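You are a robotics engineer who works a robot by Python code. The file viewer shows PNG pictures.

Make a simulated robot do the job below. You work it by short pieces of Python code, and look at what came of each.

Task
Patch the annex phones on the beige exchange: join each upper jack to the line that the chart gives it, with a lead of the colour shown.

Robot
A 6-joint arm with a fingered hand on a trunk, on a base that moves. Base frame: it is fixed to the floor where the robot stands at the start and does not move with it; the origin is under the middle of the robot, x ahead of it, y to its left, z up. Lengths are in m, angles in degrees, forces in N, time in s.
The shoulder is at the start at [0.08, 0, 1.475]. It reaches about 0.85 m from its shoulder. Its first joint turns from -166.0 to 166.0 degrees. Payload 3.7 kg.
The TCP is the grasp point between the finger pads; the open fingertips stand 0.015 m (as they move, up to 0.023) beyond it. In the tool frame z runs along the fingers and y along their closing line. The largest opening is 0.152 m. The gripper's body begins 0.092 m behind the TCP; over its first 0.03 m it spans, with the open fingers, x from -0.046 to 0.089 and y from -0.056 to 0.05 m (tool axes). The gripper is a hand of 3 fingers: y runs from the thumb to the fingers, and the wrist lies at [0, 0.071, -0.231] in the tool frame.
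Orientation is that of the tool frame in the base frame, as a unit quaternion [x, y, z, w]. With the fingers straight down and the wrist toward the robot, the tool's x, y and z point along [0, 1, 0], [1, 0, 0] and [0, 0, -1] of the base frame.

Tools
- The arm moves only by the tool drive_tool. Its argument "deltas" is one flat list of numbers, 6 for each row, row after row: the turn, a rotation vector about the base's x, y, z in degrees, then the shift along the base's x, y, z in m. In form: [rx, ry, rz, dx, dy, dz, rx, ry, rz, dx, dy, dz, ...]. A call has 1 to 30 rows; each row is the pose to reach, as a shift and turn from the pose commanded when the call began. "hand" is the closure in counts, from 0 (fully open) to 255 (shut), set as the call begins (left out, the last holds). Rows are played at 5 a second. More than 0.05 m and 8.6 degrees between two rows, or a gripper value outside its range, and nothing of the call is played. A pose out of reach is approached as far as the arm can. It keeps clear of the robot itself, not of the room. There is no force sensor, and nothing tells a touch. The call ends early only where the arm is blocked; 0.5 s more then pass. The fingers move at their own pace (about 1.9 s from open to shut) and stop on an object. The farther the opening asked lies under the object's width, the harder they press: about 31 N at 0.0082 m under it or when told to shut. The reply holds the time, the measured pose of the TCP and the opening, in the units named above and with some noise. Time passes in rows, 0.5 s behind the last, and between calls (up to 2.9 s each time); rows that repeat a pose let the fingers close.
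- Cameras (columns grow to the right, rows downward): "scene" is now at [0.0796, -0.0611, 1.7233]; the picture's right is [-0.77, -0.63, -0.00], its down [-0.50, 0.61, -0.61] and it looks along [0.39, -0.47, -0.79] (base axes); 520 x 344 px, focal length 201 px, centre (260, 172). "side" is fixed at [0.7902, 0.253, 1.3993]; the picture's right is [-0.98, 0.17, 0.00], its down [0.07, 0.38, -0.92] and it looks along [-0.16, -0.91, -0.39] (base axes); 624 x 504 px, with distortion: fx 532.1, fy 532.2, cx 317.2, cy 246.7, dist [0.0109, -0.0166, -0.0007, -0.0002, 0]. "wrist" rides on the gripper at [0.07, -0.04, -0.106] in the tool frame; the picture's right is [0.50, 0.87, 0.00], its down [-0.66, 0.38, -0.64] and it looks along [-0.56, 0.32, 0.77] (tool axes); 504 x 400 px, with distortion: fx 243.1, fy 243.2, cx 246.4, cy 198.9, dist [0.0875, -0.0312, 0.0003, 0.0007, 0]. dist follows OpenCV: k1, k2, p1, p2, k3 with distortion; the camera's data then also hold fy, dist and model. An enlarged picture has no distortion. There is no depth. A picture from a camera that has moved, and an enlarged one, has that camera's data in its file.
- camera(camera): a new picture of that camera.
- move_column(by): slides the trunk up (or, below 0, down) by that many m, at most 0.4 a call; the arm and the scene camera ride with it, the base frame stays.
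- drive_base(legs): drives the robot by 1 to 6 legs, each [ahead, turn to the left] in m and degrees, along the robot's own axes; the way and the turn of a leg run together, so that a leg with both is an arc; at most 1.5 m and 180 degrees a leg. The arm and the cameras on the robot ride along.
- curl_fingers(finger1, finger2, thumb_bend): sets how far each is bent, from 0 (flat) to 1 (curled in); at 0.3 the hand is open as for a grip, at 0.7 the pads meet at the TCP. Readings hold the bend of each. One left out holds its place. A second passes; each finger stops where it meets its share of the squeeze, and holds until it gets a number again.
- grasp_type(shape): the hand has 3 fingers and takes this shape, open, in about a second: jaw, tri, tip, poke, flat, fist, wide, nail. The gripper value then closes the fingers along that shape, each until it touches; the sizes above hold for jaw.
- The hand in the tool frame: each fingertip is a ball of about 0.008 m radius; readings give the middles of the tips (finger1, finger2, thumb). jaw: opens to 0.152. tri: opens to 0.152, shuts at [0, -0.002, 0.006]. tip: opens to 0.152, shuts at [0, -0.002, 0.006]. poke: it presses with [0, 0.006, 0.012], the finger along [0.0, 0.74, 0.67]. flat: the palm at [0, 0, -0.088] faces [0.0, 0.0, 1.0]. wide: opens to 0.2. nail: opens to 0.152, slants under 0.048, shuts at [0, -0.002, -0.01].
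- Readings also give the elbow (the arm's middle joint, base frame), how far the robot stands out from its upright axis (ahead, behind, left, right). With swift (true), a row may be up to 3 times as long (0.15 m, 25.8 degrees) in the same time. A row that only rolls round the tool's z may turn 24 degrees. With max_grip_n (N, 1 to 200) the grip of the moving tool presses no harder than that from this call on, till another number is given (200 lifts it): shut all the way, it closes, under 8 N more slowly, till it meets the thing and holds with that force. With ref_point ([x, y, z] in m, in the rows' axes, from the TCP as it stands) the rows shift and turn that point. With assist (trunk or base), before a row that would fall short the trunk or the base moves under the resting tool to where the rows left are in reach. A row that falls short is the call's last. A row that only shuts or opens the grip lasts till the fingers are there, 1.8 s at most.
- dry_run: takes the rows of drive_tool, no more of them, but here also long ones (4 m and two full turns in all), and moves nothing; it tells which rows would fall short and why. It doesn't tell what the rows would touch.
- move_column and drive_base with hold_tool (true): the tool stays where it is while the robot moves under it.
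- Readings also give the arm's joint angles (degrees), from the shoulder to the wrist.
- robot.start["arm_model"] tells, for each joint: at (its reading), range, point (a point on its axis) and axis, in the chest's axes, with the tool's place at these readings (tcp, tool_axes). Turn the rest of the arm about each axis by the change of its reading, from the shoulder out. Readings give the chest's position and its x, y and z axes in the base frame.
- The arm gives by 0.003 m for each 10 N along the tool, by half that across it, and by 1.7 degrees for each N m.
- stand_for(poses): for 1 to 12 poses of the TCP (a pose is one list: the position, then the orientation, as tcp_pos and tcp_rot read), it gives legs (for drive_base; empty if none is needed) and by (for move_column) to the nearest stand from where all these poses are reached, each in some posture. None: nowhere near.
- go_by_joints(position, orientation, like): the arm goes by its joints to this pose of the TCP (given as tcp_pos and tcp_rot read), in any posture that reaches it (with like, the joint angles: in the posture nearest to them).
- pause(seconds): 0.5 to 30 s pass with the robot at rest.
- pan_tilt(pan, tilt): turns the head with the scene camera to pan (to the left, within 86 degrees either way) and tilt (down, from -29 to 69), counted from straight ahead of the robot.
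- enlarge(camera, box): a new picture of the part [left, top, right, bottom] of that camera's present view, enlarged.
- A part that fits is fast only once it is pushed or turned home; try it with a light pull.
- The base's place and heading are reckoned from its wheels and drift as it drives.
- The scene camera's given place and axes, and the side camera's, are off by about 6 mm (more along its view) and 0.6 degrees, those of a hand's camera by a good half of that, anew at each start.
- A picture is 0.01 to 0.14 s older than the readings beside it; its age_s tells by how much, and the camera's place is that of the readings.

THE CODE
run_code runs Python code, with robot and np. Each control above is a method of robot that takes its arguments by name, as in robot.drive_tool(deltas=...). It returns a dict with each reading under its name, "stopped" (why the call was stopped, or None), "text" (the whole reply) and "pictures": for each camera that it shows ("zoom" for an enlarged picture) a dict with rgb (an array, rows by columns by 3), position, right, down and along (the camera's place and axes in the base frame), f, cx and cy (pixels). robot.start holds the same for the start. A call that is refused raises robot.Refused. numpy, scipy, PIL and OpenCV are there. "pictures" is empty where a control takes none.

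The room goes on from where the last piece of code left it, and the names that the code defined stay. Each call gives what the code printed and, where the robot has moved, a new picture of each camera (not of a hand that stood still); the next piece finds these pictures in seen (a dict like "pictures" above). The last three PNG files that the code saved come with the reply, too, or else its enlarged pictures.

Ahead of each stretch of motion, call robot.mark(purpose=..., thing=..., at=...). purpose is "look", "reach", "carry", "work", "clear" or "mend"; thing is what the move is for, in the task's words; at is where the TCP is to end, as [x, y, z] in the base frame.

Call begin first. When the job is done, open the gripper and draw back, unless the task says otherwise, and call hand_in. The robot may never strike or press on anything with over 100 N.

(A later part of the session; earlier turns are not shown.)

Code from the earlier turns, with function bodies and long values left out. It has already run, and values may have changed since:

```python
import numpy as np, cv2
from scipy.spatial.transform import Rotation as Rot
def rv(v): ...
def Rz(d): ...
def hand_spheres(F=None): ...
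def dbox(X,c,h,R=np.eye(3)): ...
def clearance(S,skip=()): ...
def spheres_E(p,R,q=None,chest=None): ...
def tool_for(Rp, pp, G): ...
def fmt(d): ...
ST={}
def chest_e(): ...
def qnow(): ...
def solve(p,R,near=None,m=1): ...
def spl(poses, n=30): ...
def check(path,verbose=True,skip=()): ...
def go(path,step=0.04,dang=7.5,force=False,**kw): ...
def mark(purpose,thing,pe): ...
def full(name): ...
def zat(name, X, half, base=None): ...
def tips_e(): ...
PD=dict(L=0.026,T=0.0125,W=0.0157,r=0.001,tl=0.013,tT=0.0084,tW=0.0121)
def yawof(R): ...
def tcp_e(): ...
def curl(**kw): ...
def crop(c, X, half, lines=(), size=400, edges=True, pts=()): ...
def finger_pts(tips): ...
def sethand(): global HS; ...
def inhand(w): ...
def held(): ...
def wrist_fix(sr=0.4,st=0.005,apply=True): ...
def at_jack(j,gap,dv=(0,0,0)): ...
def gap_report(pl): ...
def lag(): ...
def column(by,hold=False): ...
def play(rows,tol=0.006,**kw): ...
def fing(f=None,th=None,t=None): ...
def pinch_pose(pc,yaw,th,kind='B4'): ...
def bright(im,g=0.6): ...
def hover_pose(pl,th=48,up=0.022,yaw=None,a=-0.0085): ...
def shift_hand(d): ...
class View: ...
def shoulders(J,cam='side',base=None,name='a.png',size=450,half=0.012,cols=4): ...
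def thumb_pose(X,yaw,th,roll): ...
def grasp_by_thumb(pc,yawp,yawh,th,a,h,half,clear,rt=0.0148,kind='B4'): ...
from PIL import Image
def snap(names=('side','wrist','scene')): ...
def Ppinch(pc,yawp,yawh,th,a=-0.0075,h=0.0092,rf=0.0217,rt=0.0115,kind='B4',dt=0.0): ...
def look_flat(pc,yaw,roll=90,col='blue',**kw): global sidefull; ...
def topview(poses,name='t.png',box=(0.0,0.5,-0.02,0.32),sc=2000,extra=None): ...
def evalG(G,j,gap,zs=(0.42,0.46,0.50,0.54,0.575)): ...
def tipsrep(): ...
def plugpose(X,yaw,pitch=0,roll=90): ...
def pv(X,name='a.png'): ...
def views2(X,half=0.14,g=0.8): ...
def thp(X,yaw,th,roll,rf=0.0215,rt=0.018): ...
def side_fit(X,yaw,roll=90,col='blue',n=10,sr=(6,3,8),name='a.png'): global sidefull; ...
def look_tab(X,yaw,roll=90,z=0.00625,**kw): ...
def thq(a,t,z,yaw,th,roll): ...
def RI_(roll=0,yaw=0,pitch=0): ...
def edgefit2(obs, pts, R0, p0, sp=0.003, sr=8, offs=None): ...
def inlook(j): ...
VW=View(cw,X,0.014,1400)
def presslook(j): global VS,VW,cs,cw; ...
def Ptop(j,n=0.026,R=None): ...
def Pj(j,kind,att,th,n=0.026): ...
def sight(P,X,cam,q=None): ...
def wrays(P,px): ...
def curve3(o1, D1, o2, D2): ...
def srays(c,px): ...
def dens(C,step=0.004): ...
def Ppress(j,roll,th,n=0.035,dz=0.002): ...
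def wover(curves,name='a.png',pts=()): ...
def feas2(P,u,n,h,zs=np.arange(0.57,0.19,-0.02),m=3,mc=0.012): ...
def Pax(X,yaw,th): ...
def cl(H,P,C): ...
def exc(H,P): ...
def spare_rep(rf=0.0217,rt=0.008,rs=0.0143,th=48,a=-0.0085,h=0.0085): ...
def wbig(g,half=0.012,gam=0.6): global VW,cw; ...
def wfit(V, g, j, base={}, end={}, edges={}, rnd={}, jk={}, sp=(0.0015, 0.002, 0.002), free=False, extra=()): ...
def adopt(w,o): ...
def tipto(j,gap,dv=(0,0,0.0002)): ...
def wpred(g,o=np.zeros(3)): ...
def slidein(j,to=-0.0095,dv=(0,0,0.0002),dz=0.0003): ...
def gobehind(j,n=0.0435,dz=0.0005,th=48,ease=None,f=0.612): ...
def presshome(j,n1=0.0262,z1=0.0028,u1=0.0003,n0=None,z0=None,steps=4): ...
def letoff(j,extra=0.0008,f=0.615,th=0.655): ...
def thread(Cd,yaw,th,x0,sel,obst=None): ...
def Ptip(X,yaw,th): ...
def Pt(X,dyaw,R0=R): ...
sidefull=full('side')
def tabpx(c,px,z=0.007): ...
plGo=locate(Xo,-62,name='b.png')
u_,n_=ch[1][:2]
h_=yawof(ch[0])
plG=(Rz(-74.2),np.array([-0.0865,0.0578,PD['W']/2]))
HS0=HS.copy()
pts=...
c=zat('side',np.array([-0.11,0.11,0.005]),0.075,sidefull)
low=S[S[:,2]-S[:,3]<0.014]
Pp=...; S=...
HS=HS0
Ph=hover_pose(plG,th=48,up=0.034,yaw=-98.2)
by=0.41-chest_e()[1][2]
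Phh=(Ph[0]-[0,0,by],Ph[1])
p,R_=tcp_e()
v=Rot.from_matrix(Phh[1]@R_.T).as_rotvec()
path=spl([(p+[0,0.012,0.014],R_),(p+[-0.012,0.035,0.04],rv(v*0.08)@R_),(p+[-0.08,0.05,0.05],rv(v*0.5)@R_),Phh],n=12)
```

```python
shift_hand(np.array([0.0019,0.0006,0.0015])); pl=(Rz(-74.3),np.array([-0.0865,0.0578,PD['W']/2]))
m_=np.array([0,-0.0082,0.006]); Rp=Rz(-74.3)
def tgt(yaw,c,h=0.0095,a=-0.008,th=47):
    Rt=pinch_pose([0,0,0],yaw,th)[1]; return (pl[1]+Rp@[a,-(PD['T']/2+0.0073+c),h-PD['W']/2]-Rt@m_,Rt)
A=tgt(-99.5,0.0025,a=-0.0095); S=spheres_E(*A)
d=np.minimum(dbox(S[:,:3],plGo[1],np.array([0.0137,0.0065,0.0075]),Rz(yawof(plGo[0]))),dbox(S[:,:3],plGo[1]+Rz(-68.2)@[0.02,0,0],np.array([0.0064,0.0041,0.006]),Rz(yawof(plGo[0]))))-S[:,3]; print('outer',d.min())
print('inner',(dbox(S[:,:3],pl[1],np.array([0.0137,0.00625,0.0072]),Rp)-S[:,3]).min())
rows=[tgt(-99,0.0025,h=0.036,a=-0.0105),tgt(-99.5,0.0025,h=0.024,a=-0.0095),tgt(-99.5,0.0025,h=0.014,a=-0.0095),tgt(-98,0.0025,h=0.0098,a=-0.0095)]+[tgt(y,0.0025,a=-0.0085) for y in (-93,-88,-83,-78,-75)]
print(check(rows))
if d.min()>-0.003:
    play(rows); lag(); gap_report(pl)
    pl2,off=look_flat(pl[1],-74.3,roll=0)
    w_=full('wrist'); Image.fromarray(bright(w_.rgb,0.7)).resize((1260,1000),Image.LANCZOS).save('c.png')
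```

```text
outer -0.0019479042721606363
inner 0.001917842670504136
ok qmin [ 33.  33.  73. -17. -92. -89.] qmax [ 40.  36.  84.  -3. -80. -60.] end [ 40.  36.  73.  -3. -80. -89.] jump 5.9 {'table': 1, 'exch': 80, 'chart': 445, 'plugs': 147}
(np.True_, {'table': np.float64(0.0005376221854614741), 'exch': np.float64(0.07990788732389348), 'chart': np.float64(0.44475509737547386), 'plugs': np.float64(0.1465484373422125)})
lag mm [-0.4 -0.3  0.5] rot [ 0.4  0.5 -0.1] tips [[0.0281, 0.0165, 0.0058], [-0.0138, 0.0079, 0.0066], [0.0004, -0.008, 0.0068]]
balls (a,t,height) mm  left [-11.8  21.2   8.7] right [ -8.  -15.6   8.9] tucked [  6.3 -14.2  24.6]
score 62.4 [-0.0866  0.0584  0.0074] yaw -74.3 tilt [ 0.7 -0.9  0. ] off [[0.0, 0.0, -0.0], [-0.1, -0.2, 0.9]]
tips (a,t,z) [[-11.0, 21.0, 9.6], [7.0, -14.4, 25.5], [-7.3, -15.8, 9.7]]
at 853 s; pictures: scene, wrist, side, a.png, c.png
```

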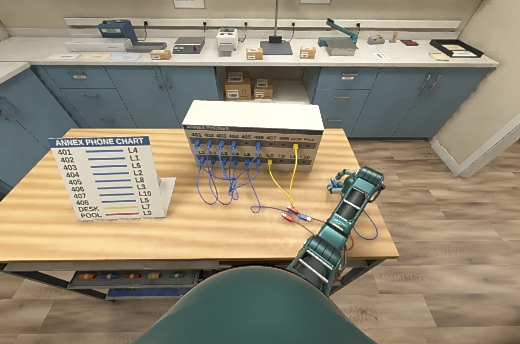

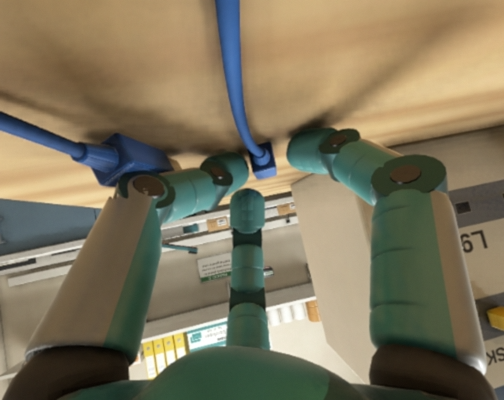

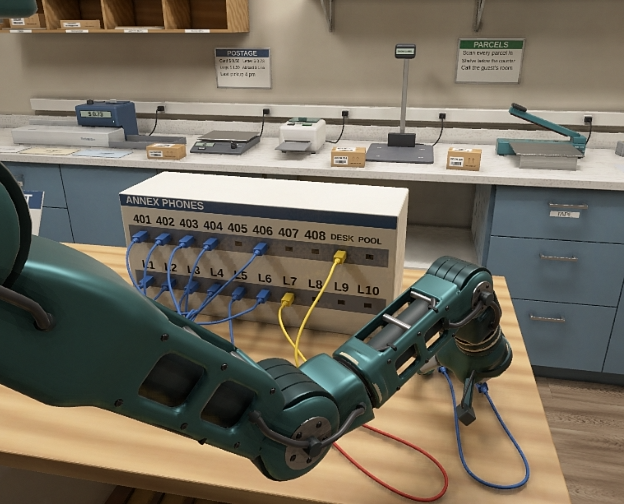

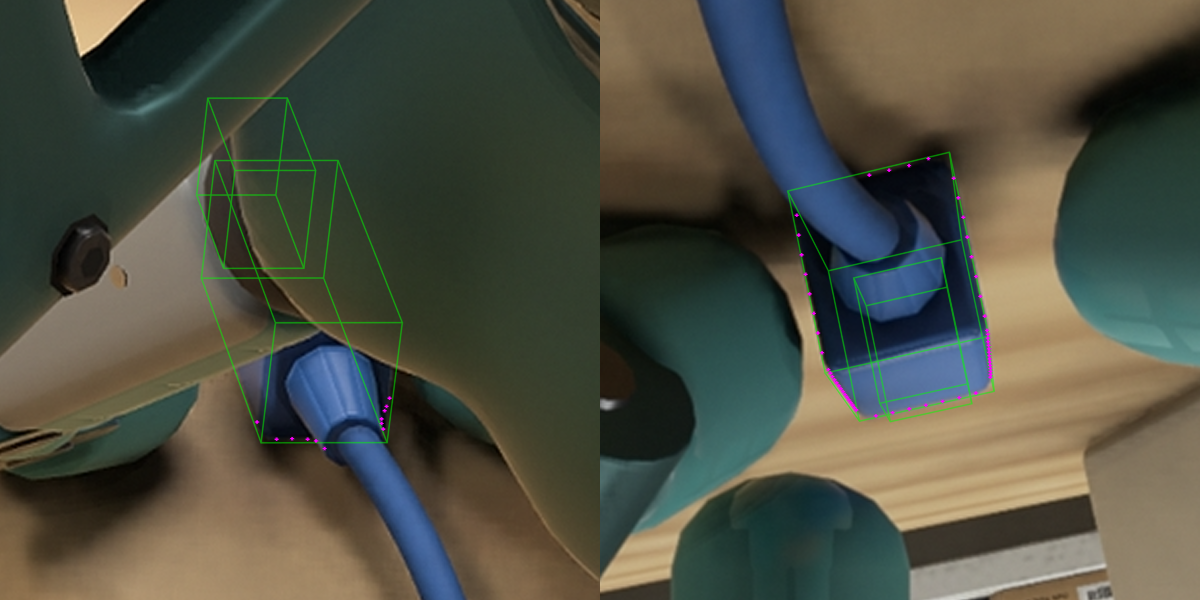

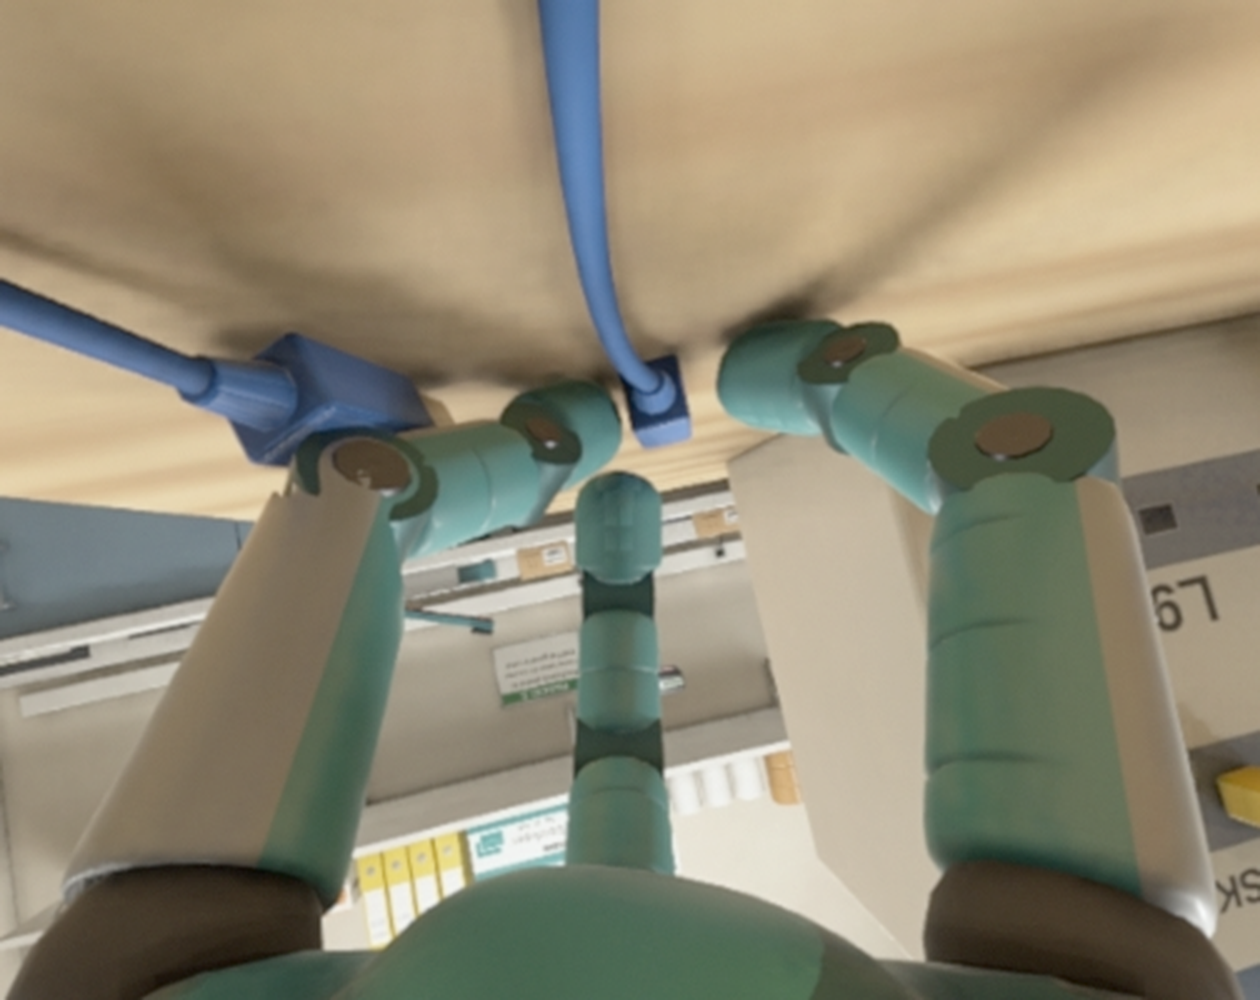

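```python
play([tgt(-75,0.0007,h=0.0091,a=-0.0082)]); fing(f=0.74,th=0.70); tipsrep()
mid=tips_e()[[0,2]].mean(0); inhand((pl[0],pl[1]+Rp[:,1]*((mid-pl[1])@Rp[:,1])))
g=held(); wbig(g,half=0.014)
```

```text
[0.62, 0.66, 0.7] [[20.5, 10.5, 8.4], [-13.8, 7.9, 6.6], [0.2, -9.4, 6.2]] apart 28.5
at 855 s; pictures: scene, wrist, side, a.png
```

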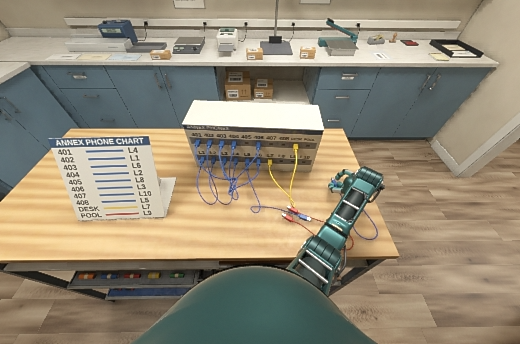

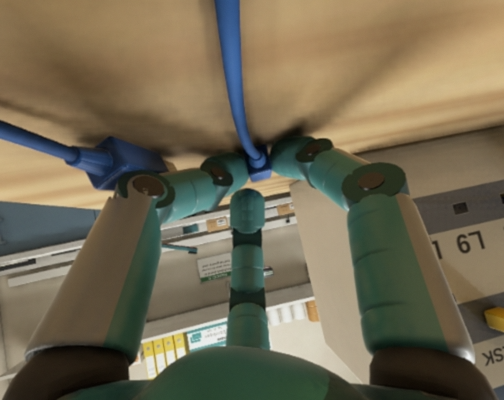

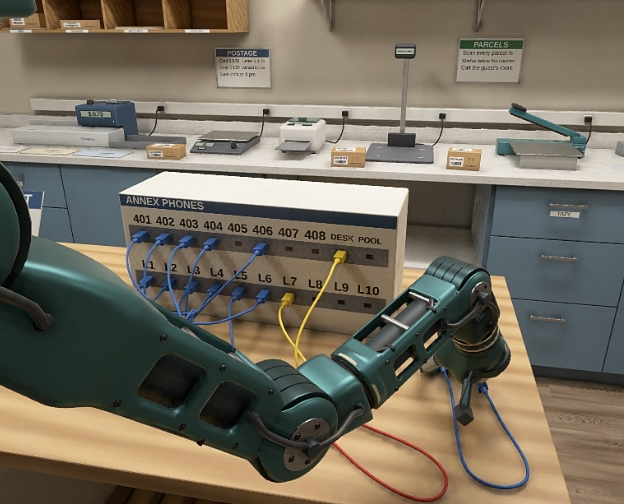

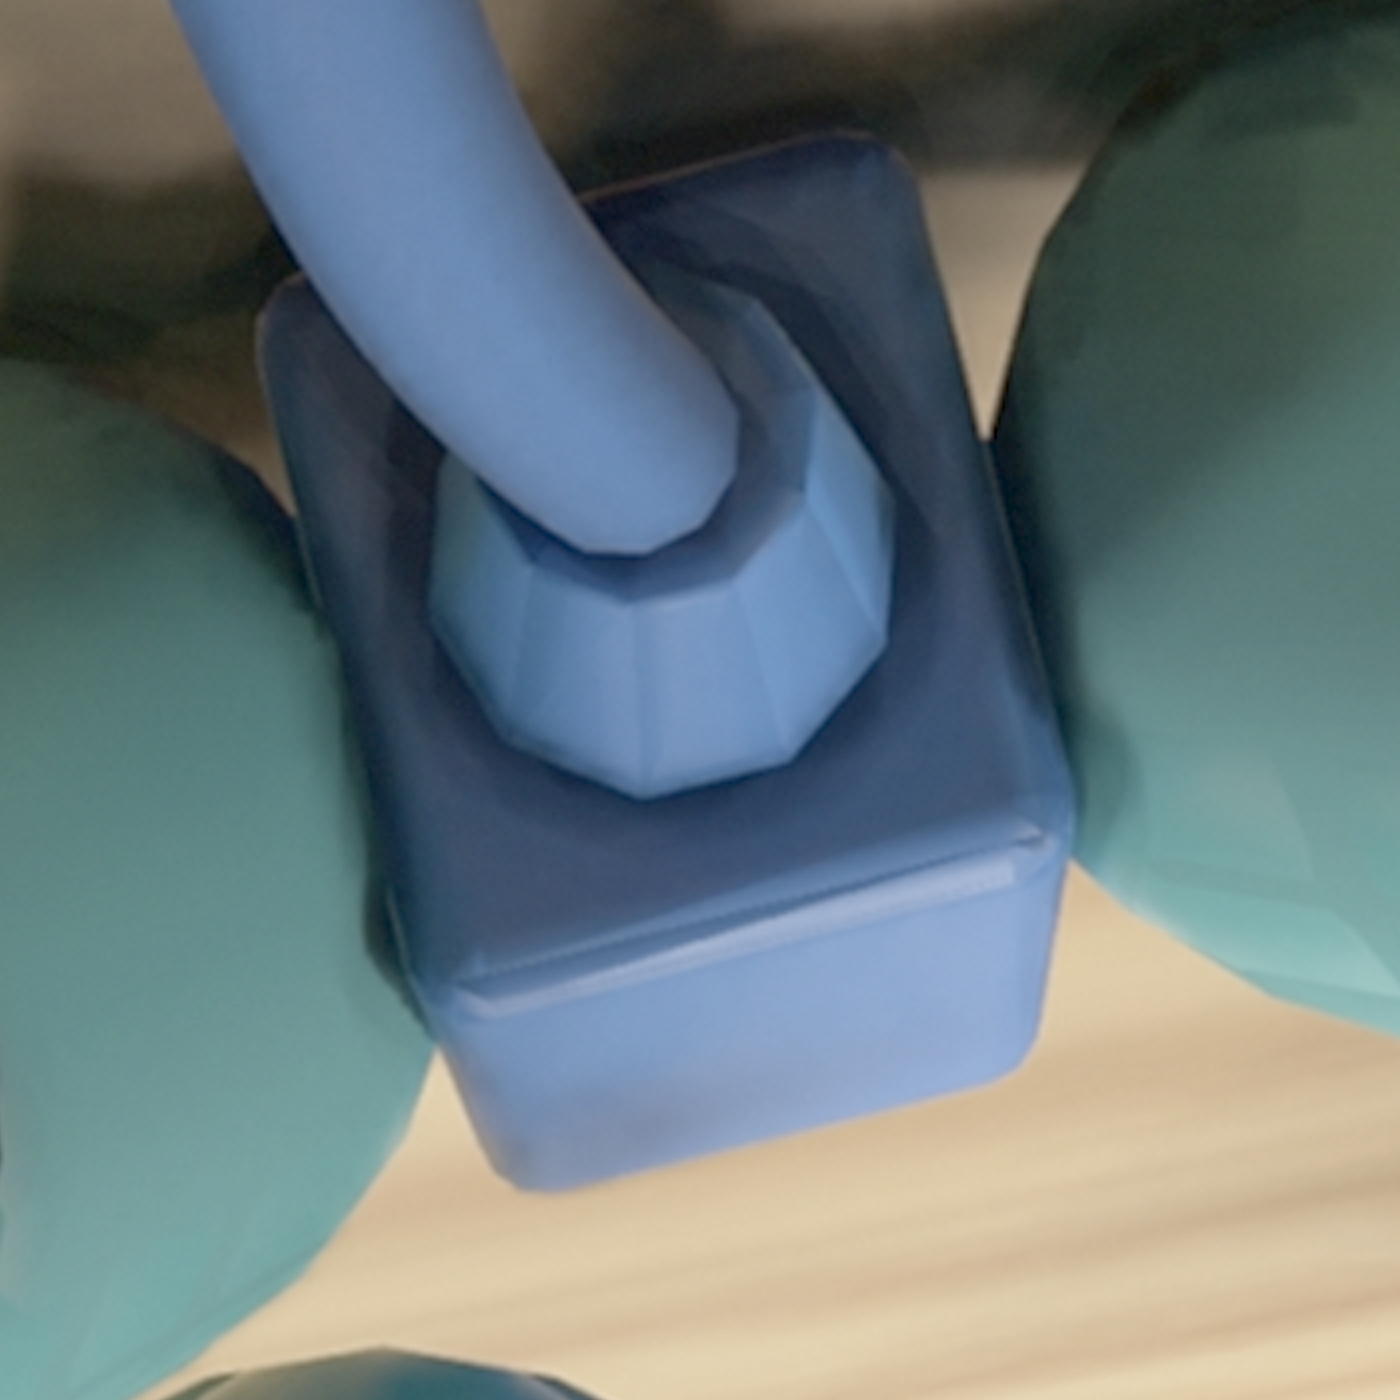

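```python
p,R_=tcp_e(); play([(p+[0,0,0.0012],R_),(p+[0,0,0.0012],R_)]); lag(); tipsrep()
g=held(); wbig(g,half=0.014)
```

```text
lag mm [-0.6 -1.6  0.4] rot [ 0.4  0.5 -0.1] tips [[0.0176, 0.0102, 0.0094], [-0.0138, 0.0079, 0.0066], [-0.0002, -0.0094, 0.005]]
[0.62, 0.66, 0.68] [[17.6, 10.2, 9.4], [-13.8, 7.9, 6.6], [-0.2, -9.4, 5.0]] apart 26.8
at 857 s; pictures: scene, wrist, side, a.png
```

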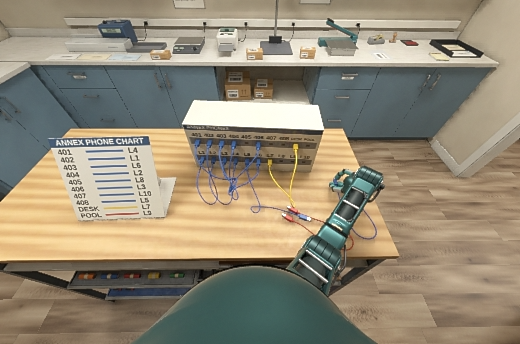

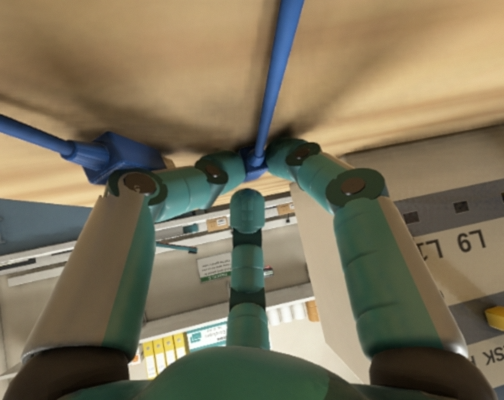

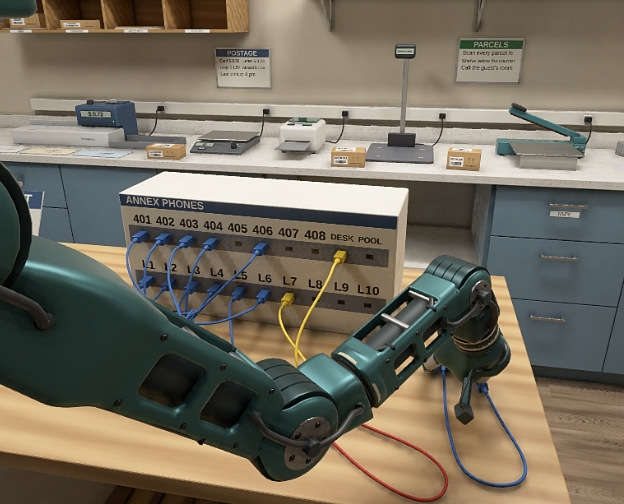

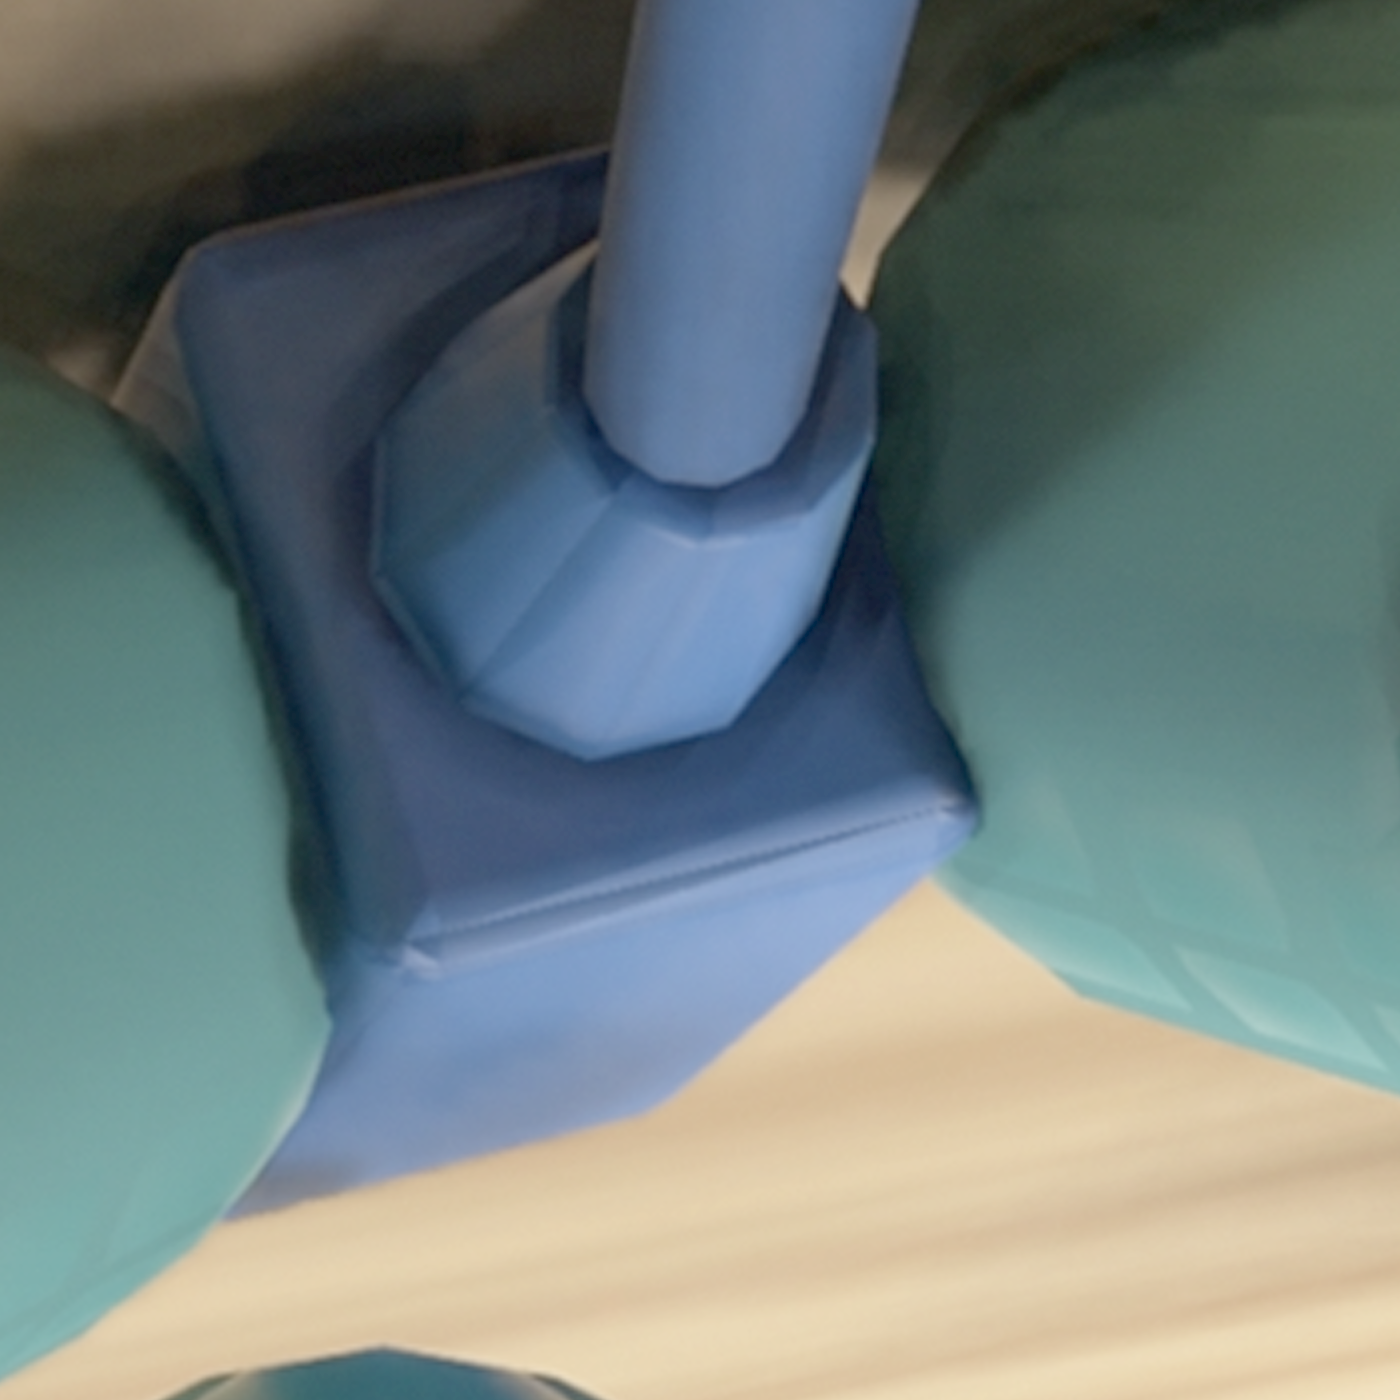

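```python
g0=(Rz(-12)@g[0],g[1]+Rp@[0,-0.003,0])
w,o=wfit(VW,g0,'L8',base={2:(733,724),3:(592,758),4:(463,698),5:(377,575),6:(385,425)},end={2:(810,510),3:(700,545),4:(615,490),5:(548,405),1:(875,430)},edges={'-0-':[(260,228),(590,152)],'+0+':[(260,1210),(630,1115)],'0++':[(900,905),(690,1080)],'0--':[(165,295),(125,385)]},sp=(0.002,0.003,0.002))
print(yawof(w[0]),w[1],Rot.from_matrix(Rz(yawof(w[0])).T@w[0]).as_rotvec(degrees=True).round(1))
```

```text
res [-1.0, -0.4, -0.1, -0.6, -1.6, 0.6, -0.3, 0.6, -1.0, 2.5, 0.0, 0.4, 2.6, -2.5, -0.7, 1.1, 1.4, 0.1, -0.5, 0.9, 1.4, 0.6, 0.9, 0.4, -1.1, 2.2, 0.7, 0.3]
cam off [ 0.02 -0.01  0.03] boot [4.36 2.93 9.66] sd [0.3 0.1 0.2 0.5 0.3 0.3]
   tip-jack [-226.59   30.76  -55.3 ] angles [-93.5  -2.2  -1.7]
   pinch in plug [[-10.5, 14.2, 2.9], [-5.1, -12.1, 2.8]]
-92.40740061624398 [-0.0921  0.0571  0.007 ] [-3.5 -0.4 -0. ]
at 857 s; pictures: none, as the robot has not moved
```

```python
inhand(w); G18=ST['G']
for k in (0,6,10,14,18):
    p,R_=tcp_e(); ST['G']=(R_.T@Rz(k)@w[0],G18[1])
    for gap in (0.008,-0.009):
        P=at_jack('L8',gap); q=solve(*P,m=0)
        print(k,gap,None if q is None else q.round(), fmt(clearance(spheres_E(*P,q,chest_e()))), feas2(P,u_,n_,h_,mc=0.006))
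ST['G']=G18
```

```text
0 0.008 None {'table': -23, 'exch': 16, 'chart': 422, 'plugs': 32}   .  (16)
0 -0.009 None {'table': -23, 'exch': -1, 'chart': 423, 'plugs': 32}   .  (-1)
6 0.008 None {'table': -12, 'exch': 17, 'chart': 422, 'plugs': 32}   .  (17)
6 -0.009 None {'table': -12, 'exch': 0, 'chart': 423, 'plugs': 32}   .  (0)
10 0.008 [ 36.  45.  24.  67. -95. -71.] {'table': -5, 'exch': 17, 'chart': 422, 'plugs': 32}   .  (17)
10 -0.009 None {'table': -5, 'exch': 0, 'chart': 424, 'plugs': 32}   .  (0)
14 0.008 [ 36.  42.  31.  66. -98. -63.] {'table': 2, 'exch': 18, 'chart': 423, 'plugs': 32} 35-41(18)
14 -0.009 None {'table': 2, 'exch': 1, 'chart': 424, 'plugs': 32} 33-39(1)
18 0.008 [  36.   42.   35.   65. -100.  -57.] {'table': 10, 'exch': 19, 'chart': 423, 'plugs': 32} 35-43(19)
18 -0.009 None {'table': 10, 'exch': 2, 'chart': 424, 'plugs': 32} 33-39(2)
at 857 s; pictures: none, as the robot has not moved
```

```python
p,R_=tcp_e(); g=held()
def plugto(X,yaw,G=None): 
    G=G or ST['G']; R0_,p0_=held(); Rn=Rz(yaw-yawof(R0_))@R0_; return tool_for(Rn,np.array(X,float),G)
z0=g[1][2]
rows=[plugto((-0.089,0.0575,z0+0.002),-92),plugto((-0.077,0.059,z0+0.003),-88),plugto((-0.062,0.061,z0+0.003),-83),plugto((-0.05,0.062,z0+0.002),-78),plugto((-0.045,0.062,z0+0.0003),-76)]
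print(check(rows))
mark('mend','blue lead for 405-L8: set its plug clear and grip anew',rows[-1][0])
play(rows); lag(); tipsrep()
g=held(); curl(finger1=0.58,thumb_bend=0.69); sethand(); wrist_fix()
pl,off=look_flat(g[1]*[1,1,0]+[0,0,PD['W']/2],-76,roll=0)
w_=full('wrist'); Image.fromarray(bright(w_.rgb,0.7)).resize((1260,1000),Image.LANCZOS).save('c.png')
```

```text
ok qmin [  39.   35.   74.   -2.  -81. -103.] qmax [ 40.  36.  76.   5. -81. -89.] end [  39.   36.   74.    5.  -81. -103.] jump 4.7 {'table': 1, 'exch': 62, 'chart': 472, 'plugs': 146}
(np.True_, {'table': np.float64(0.0014758877641808076), 'exch': np.float64(0.06204392569055404), 'chart': np.float64(0.4724121614600552), 'plugs': np.float64(0.14576002459008905)})
lag mm [-1.9 -1.9  1.3] rot [ 0.1  0.3 -0.2] tips [[0.0168, 0.0099, 0.0111], [-0.0138, 0.0079, 0.0066], [-0.0001, -0.0107, 0.0064]]
[0.62, 0.66, 0.68] [[16.8, 9.9, 11.1], [-13.8, 7.9, 6.6], [-0.1, -10.7, 6.4]] apart 27.1
face: n 15 inl 15 med 0.3 rot [-0.09  0.06 -0.03] shift mm [-1.06 -0.53  1.74]
score 39.9 [-0.0428  0.0606  0.0053] yaw -69.0 tilt [-0.  -0.8 -0. ] off [[0.0, -0.1, 0.1], [-1.5, 1.8, -0.1]]
tips (a,t,z) [[-12.6, 18.9, 8.0], [4.5, -8.8, 27.5], [-9.9, -14.6, 11.6]]
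at 860 s; pictures: scene, wrist, side, a.png, c.png
```

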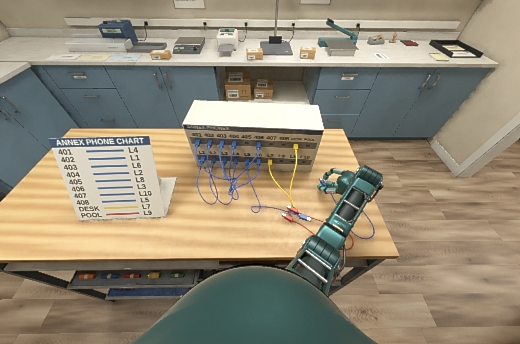

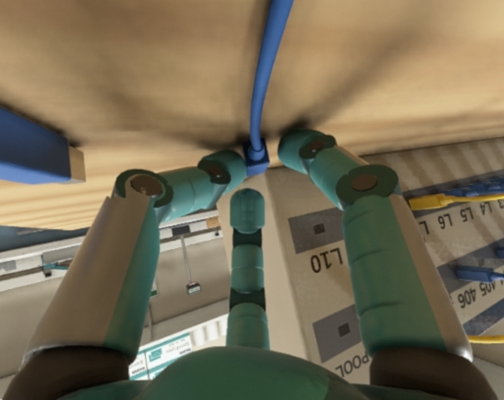

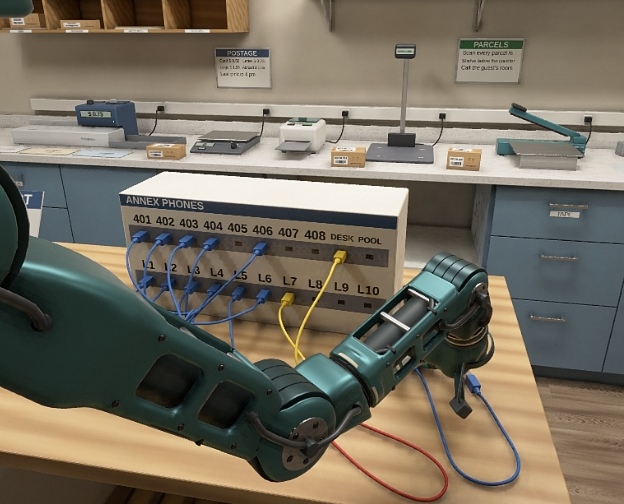

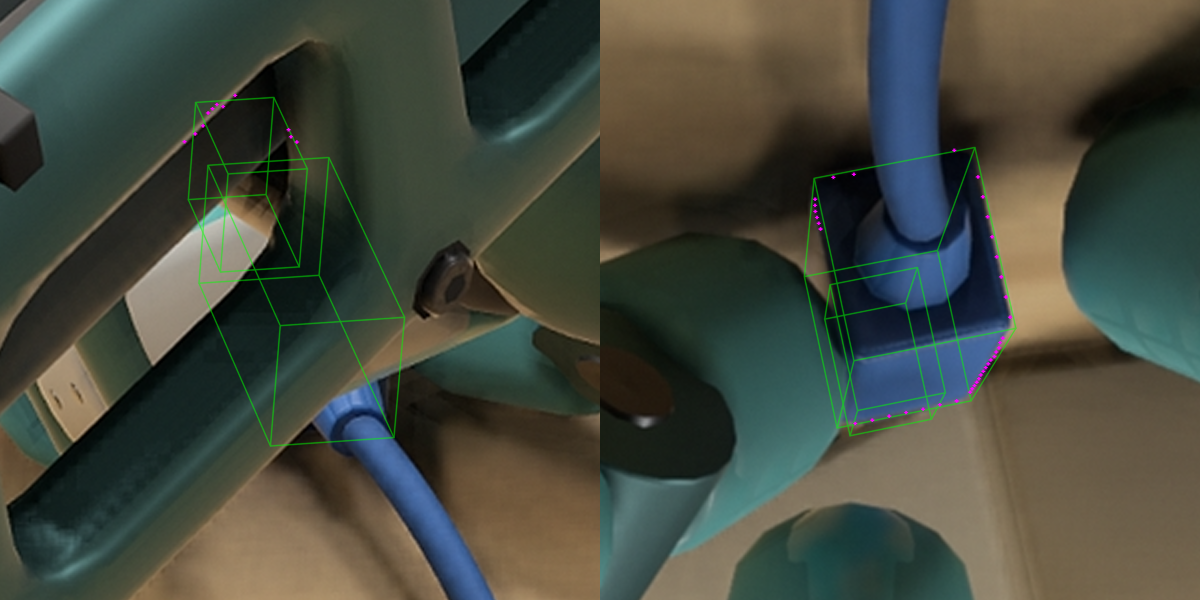

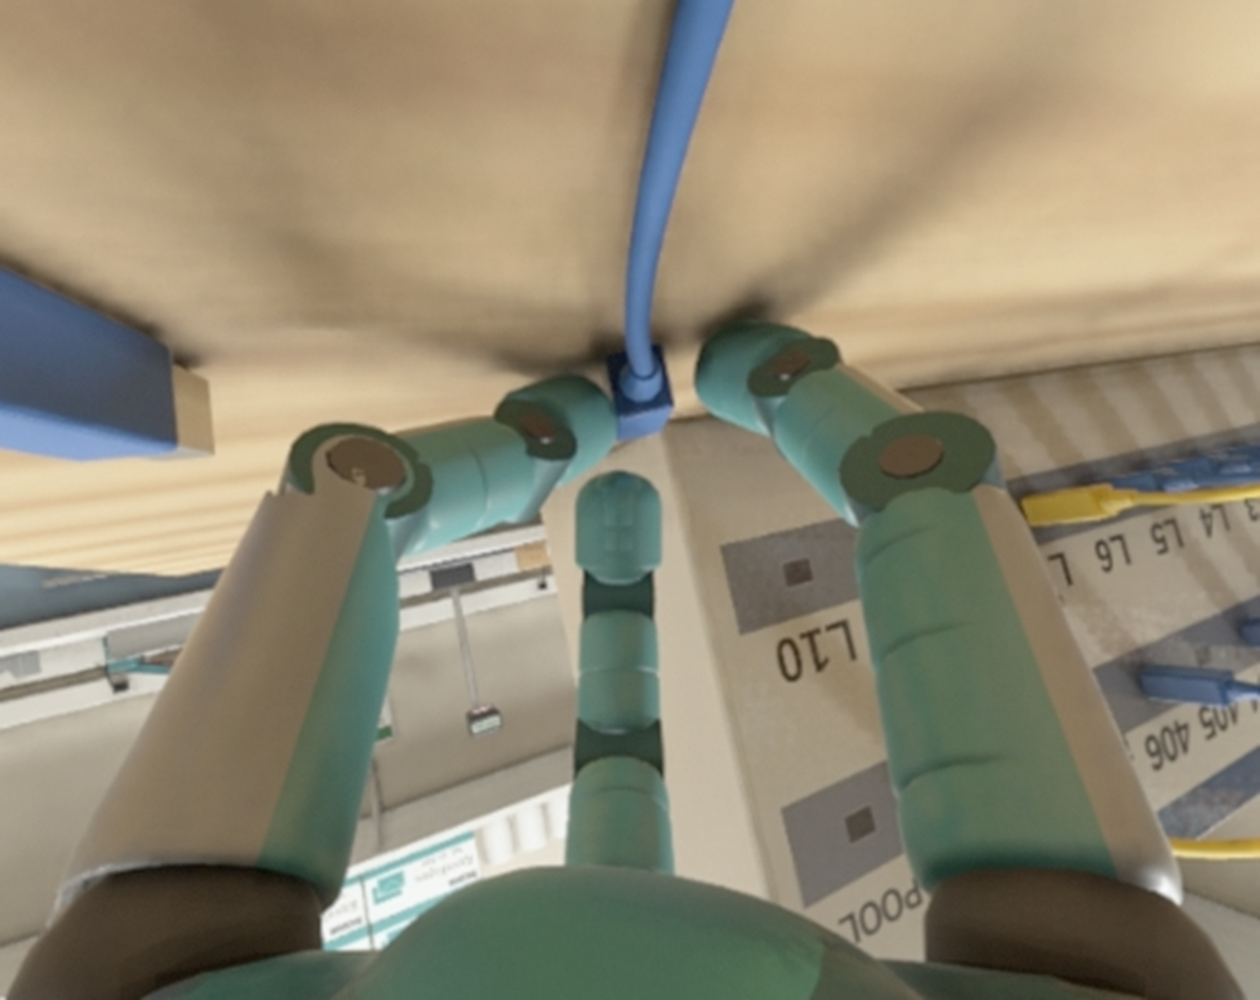

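```python
tipsrep(); print(tips_e().round(4)); lag()
g=(Rz(-69),np.array([-0.0428,0.0606,0.0072])+[0.0015,-0.0018,-0.0015]); wbig(g,half=0.016)
```

```text
[0.58, 0.66, 0.69] [[23.1, 14.1, 12.9], [-13.8, 7.9, 6.6], [-0.1, -9.5, 6.2]] apart 33.8
[[-0.0282  0.0774  0.008 ]
 [-0.048   0.0515  0.0276]
 [-0.0585  0.0628  0.0117]]
lag mm [ 0.3  0.2 -0. ] rot [-0.   0.1 -0.1] tips [[0.0231, 0.0141, 0.0129], [-0.0138, 0.0079, 0.0066], [-0.0001, -0.0095, 0.0062]]
at 860 s; pictures: a.png
```

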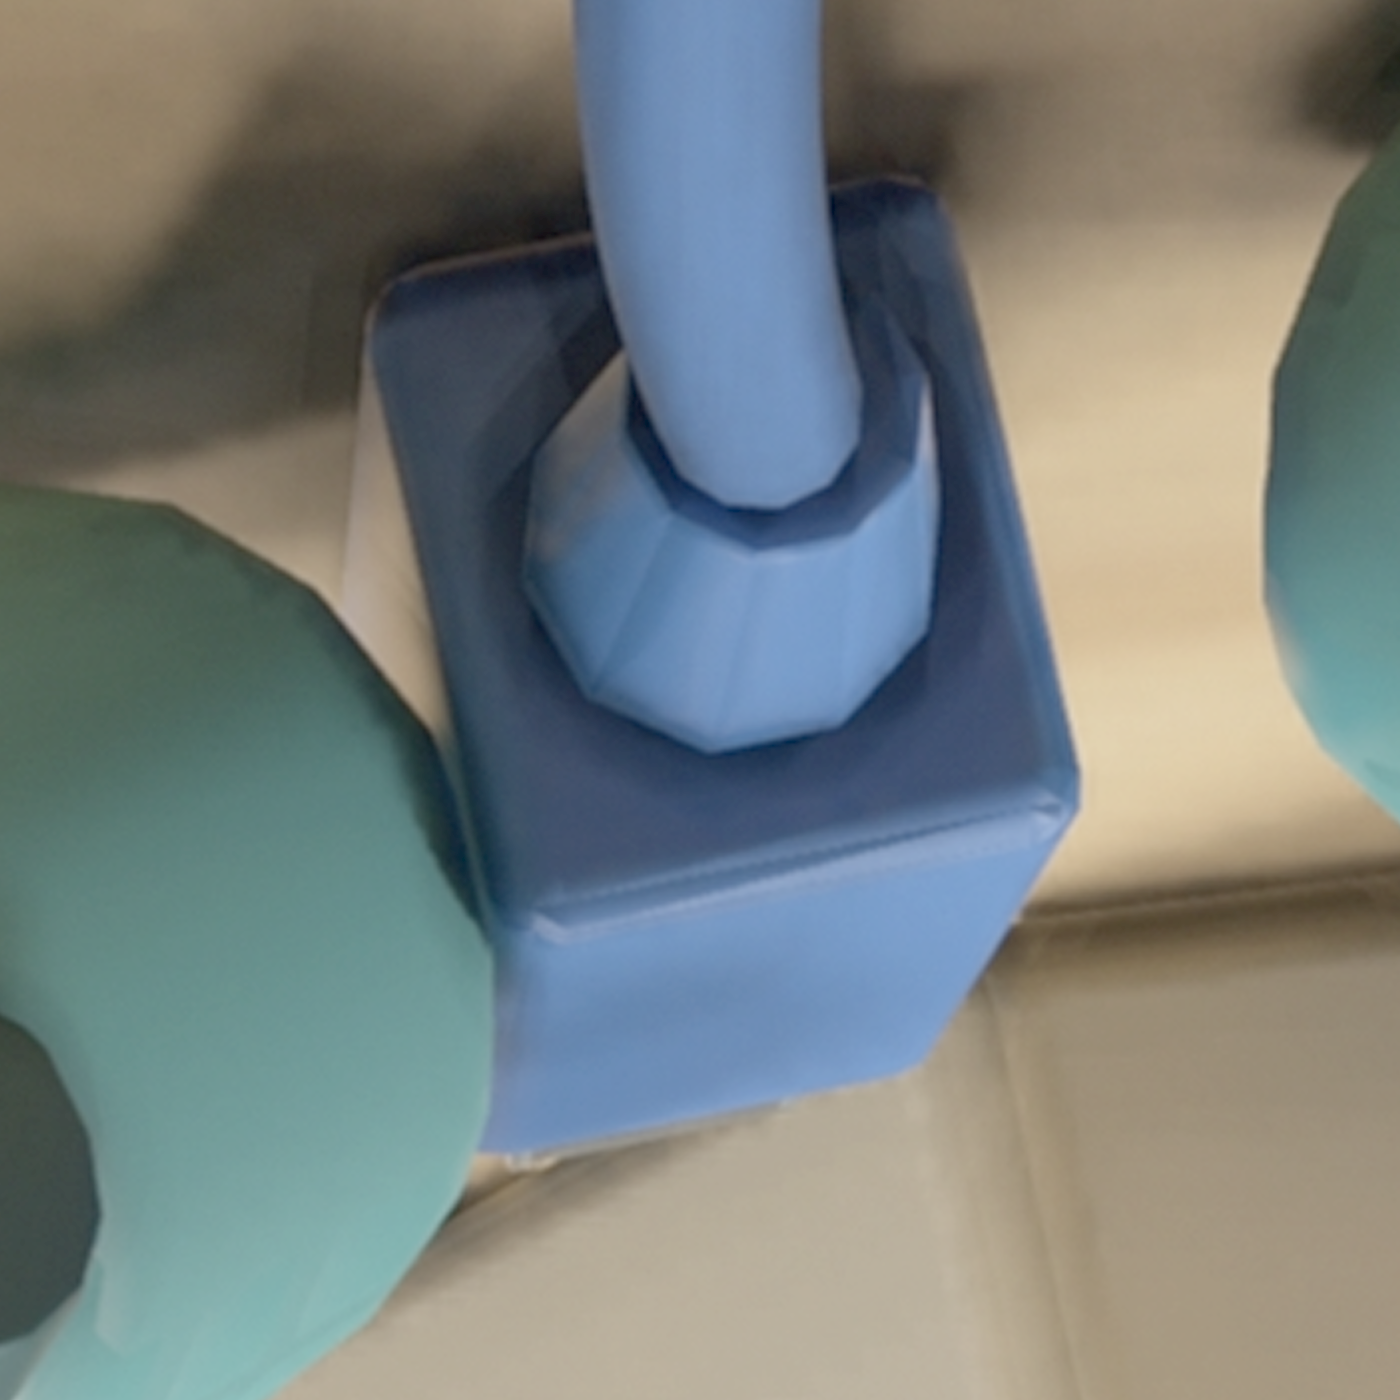

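```python
w,o=wfit(VW,g,'L8',base={2:(842,722),3:(715,752),4:(597,697),5:(523,583),6:(531,455),1:(928,628)},end={2:(853,535),3:(755,549),4:(672,513),5:(628,433),1:(913,466),0:(921,380)},edges={'-0-':[(450,262),(580,234),(860,178)],'+0+':[(560,1147),(880,1078)],'0++':[(1050,860),(950,1020)],'-+0':[(985,360),(1060,690)],'0--':[(361,420),(346,570)]},sp=(0.002,0.003,0.002))
print(yawof(w[0]),w[1],Rot.from_matrix(Rz(yawof(w[0])).T@w[0]).as_rotvec(degrees=True).round(1))
```

```text
res [-1.0, 0.4, -1.3, -0.7, -2.1, -0.2, -0.0, 0.3, 1.3, 0.3, -0.9, -0.1, -0.6, -0.7, 1.3, 0.6, 0.4, 0.0, -0.7, -0.0, -0.0, -0.4, 0.1, -1.9, -0.7, -1.4, -1.4, 1.2, 0.5, 0.2, 0.8, 1.1, 1.5, -0.9, -0.3]
cam off [ 0.03 -0.12 -0.  ] boot [4.38 2.9  9.53] sd [0.2 0.1 0.1 0.5 0.3 0.3]
   tip-jack [-166.82   37.02  -56.5 ] angles [-89.2  16.4  17. ]
   pinch in plug [[-9.2, 19.5, 2.3], [-6.6, -14.0, 5.8]]
-68.71727685282754 [-0.043   0.0616  0.0059] [-0.4 -0.3 -0. ]
at 860 s; pictures: none, as the robot has not moved
```

```python
pl=(Rz(-68.7),np.array([w[1][0],w[1][1],PD['W']/2])+Rz(-68.7)@[-0.0015,0,0]); Rp=pl[0]
rows=[tgt(-61,0.001,h=0.0135,a=-0.006),tgt(-67,0.0012,h=0.0135,a=-0.0075),tgt(-73,0.0012,h=0.012,a=-0.0085),tgt(-76,0.0006,h=0.0104,a=-0.009)]
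print(check(rows)); play(rows); lag(); gap_report(pl)
fing(f=0.74,th=0.70); tipsrep(); print(tips_e().round(4))
mid=tips_e()[[0,2]].mean(0); inhand((pl[0],pl[1]+Rp[:,1]*((mid-pl[1])@Rp[:,1])))
g=held(); wbig(g,half=0.014)
```

```text
ok qmin [  36.   31.   75.   -5.  -85. -101.] qmax [ 39.  36.  83.   4. -81. -84.] end [ 36.  31.  83.  -5. -85. -84.] jump 6.8 {'table': -2, 'exch': 64, 'chart': 450, 'plugs': 148}
(np.True_, {'table': np.float64(-0.0024690838141690798), 'exch': np.float64(0.06388339833590415), 'chart': np.float64(0.4497968040961328), 'plugs': np.float64(0.1475005842741425)})
lag mm [1.6 0.7 2.5] rot [0.2 0.1 0.1] tips [[0.0194, 0.0128, 0.0116], [-0.0138, 0.0079, 0.0066], [-0.0001, -0.0095, 0.0062]]
balls (a,t,height) mm  left [-2.  14.   8.1] right [ -9.5 -15.1   9.6] tucked [  5.9 -14.   25.5]
[0.64, 0.66, 0.69] [[17.4, 9.7, 7.6], [-13.8, 7.9, 6.6], [0.2, -7.3, 5.9]] apart 24.2
[[-0.0357  0.0722  0.0101]
 [-0.0544  0.0524  0.0255]
 [-0.0592  0.0662  0.0108]]
at 862 s; pictures: scene, wrist, side, a.png
```

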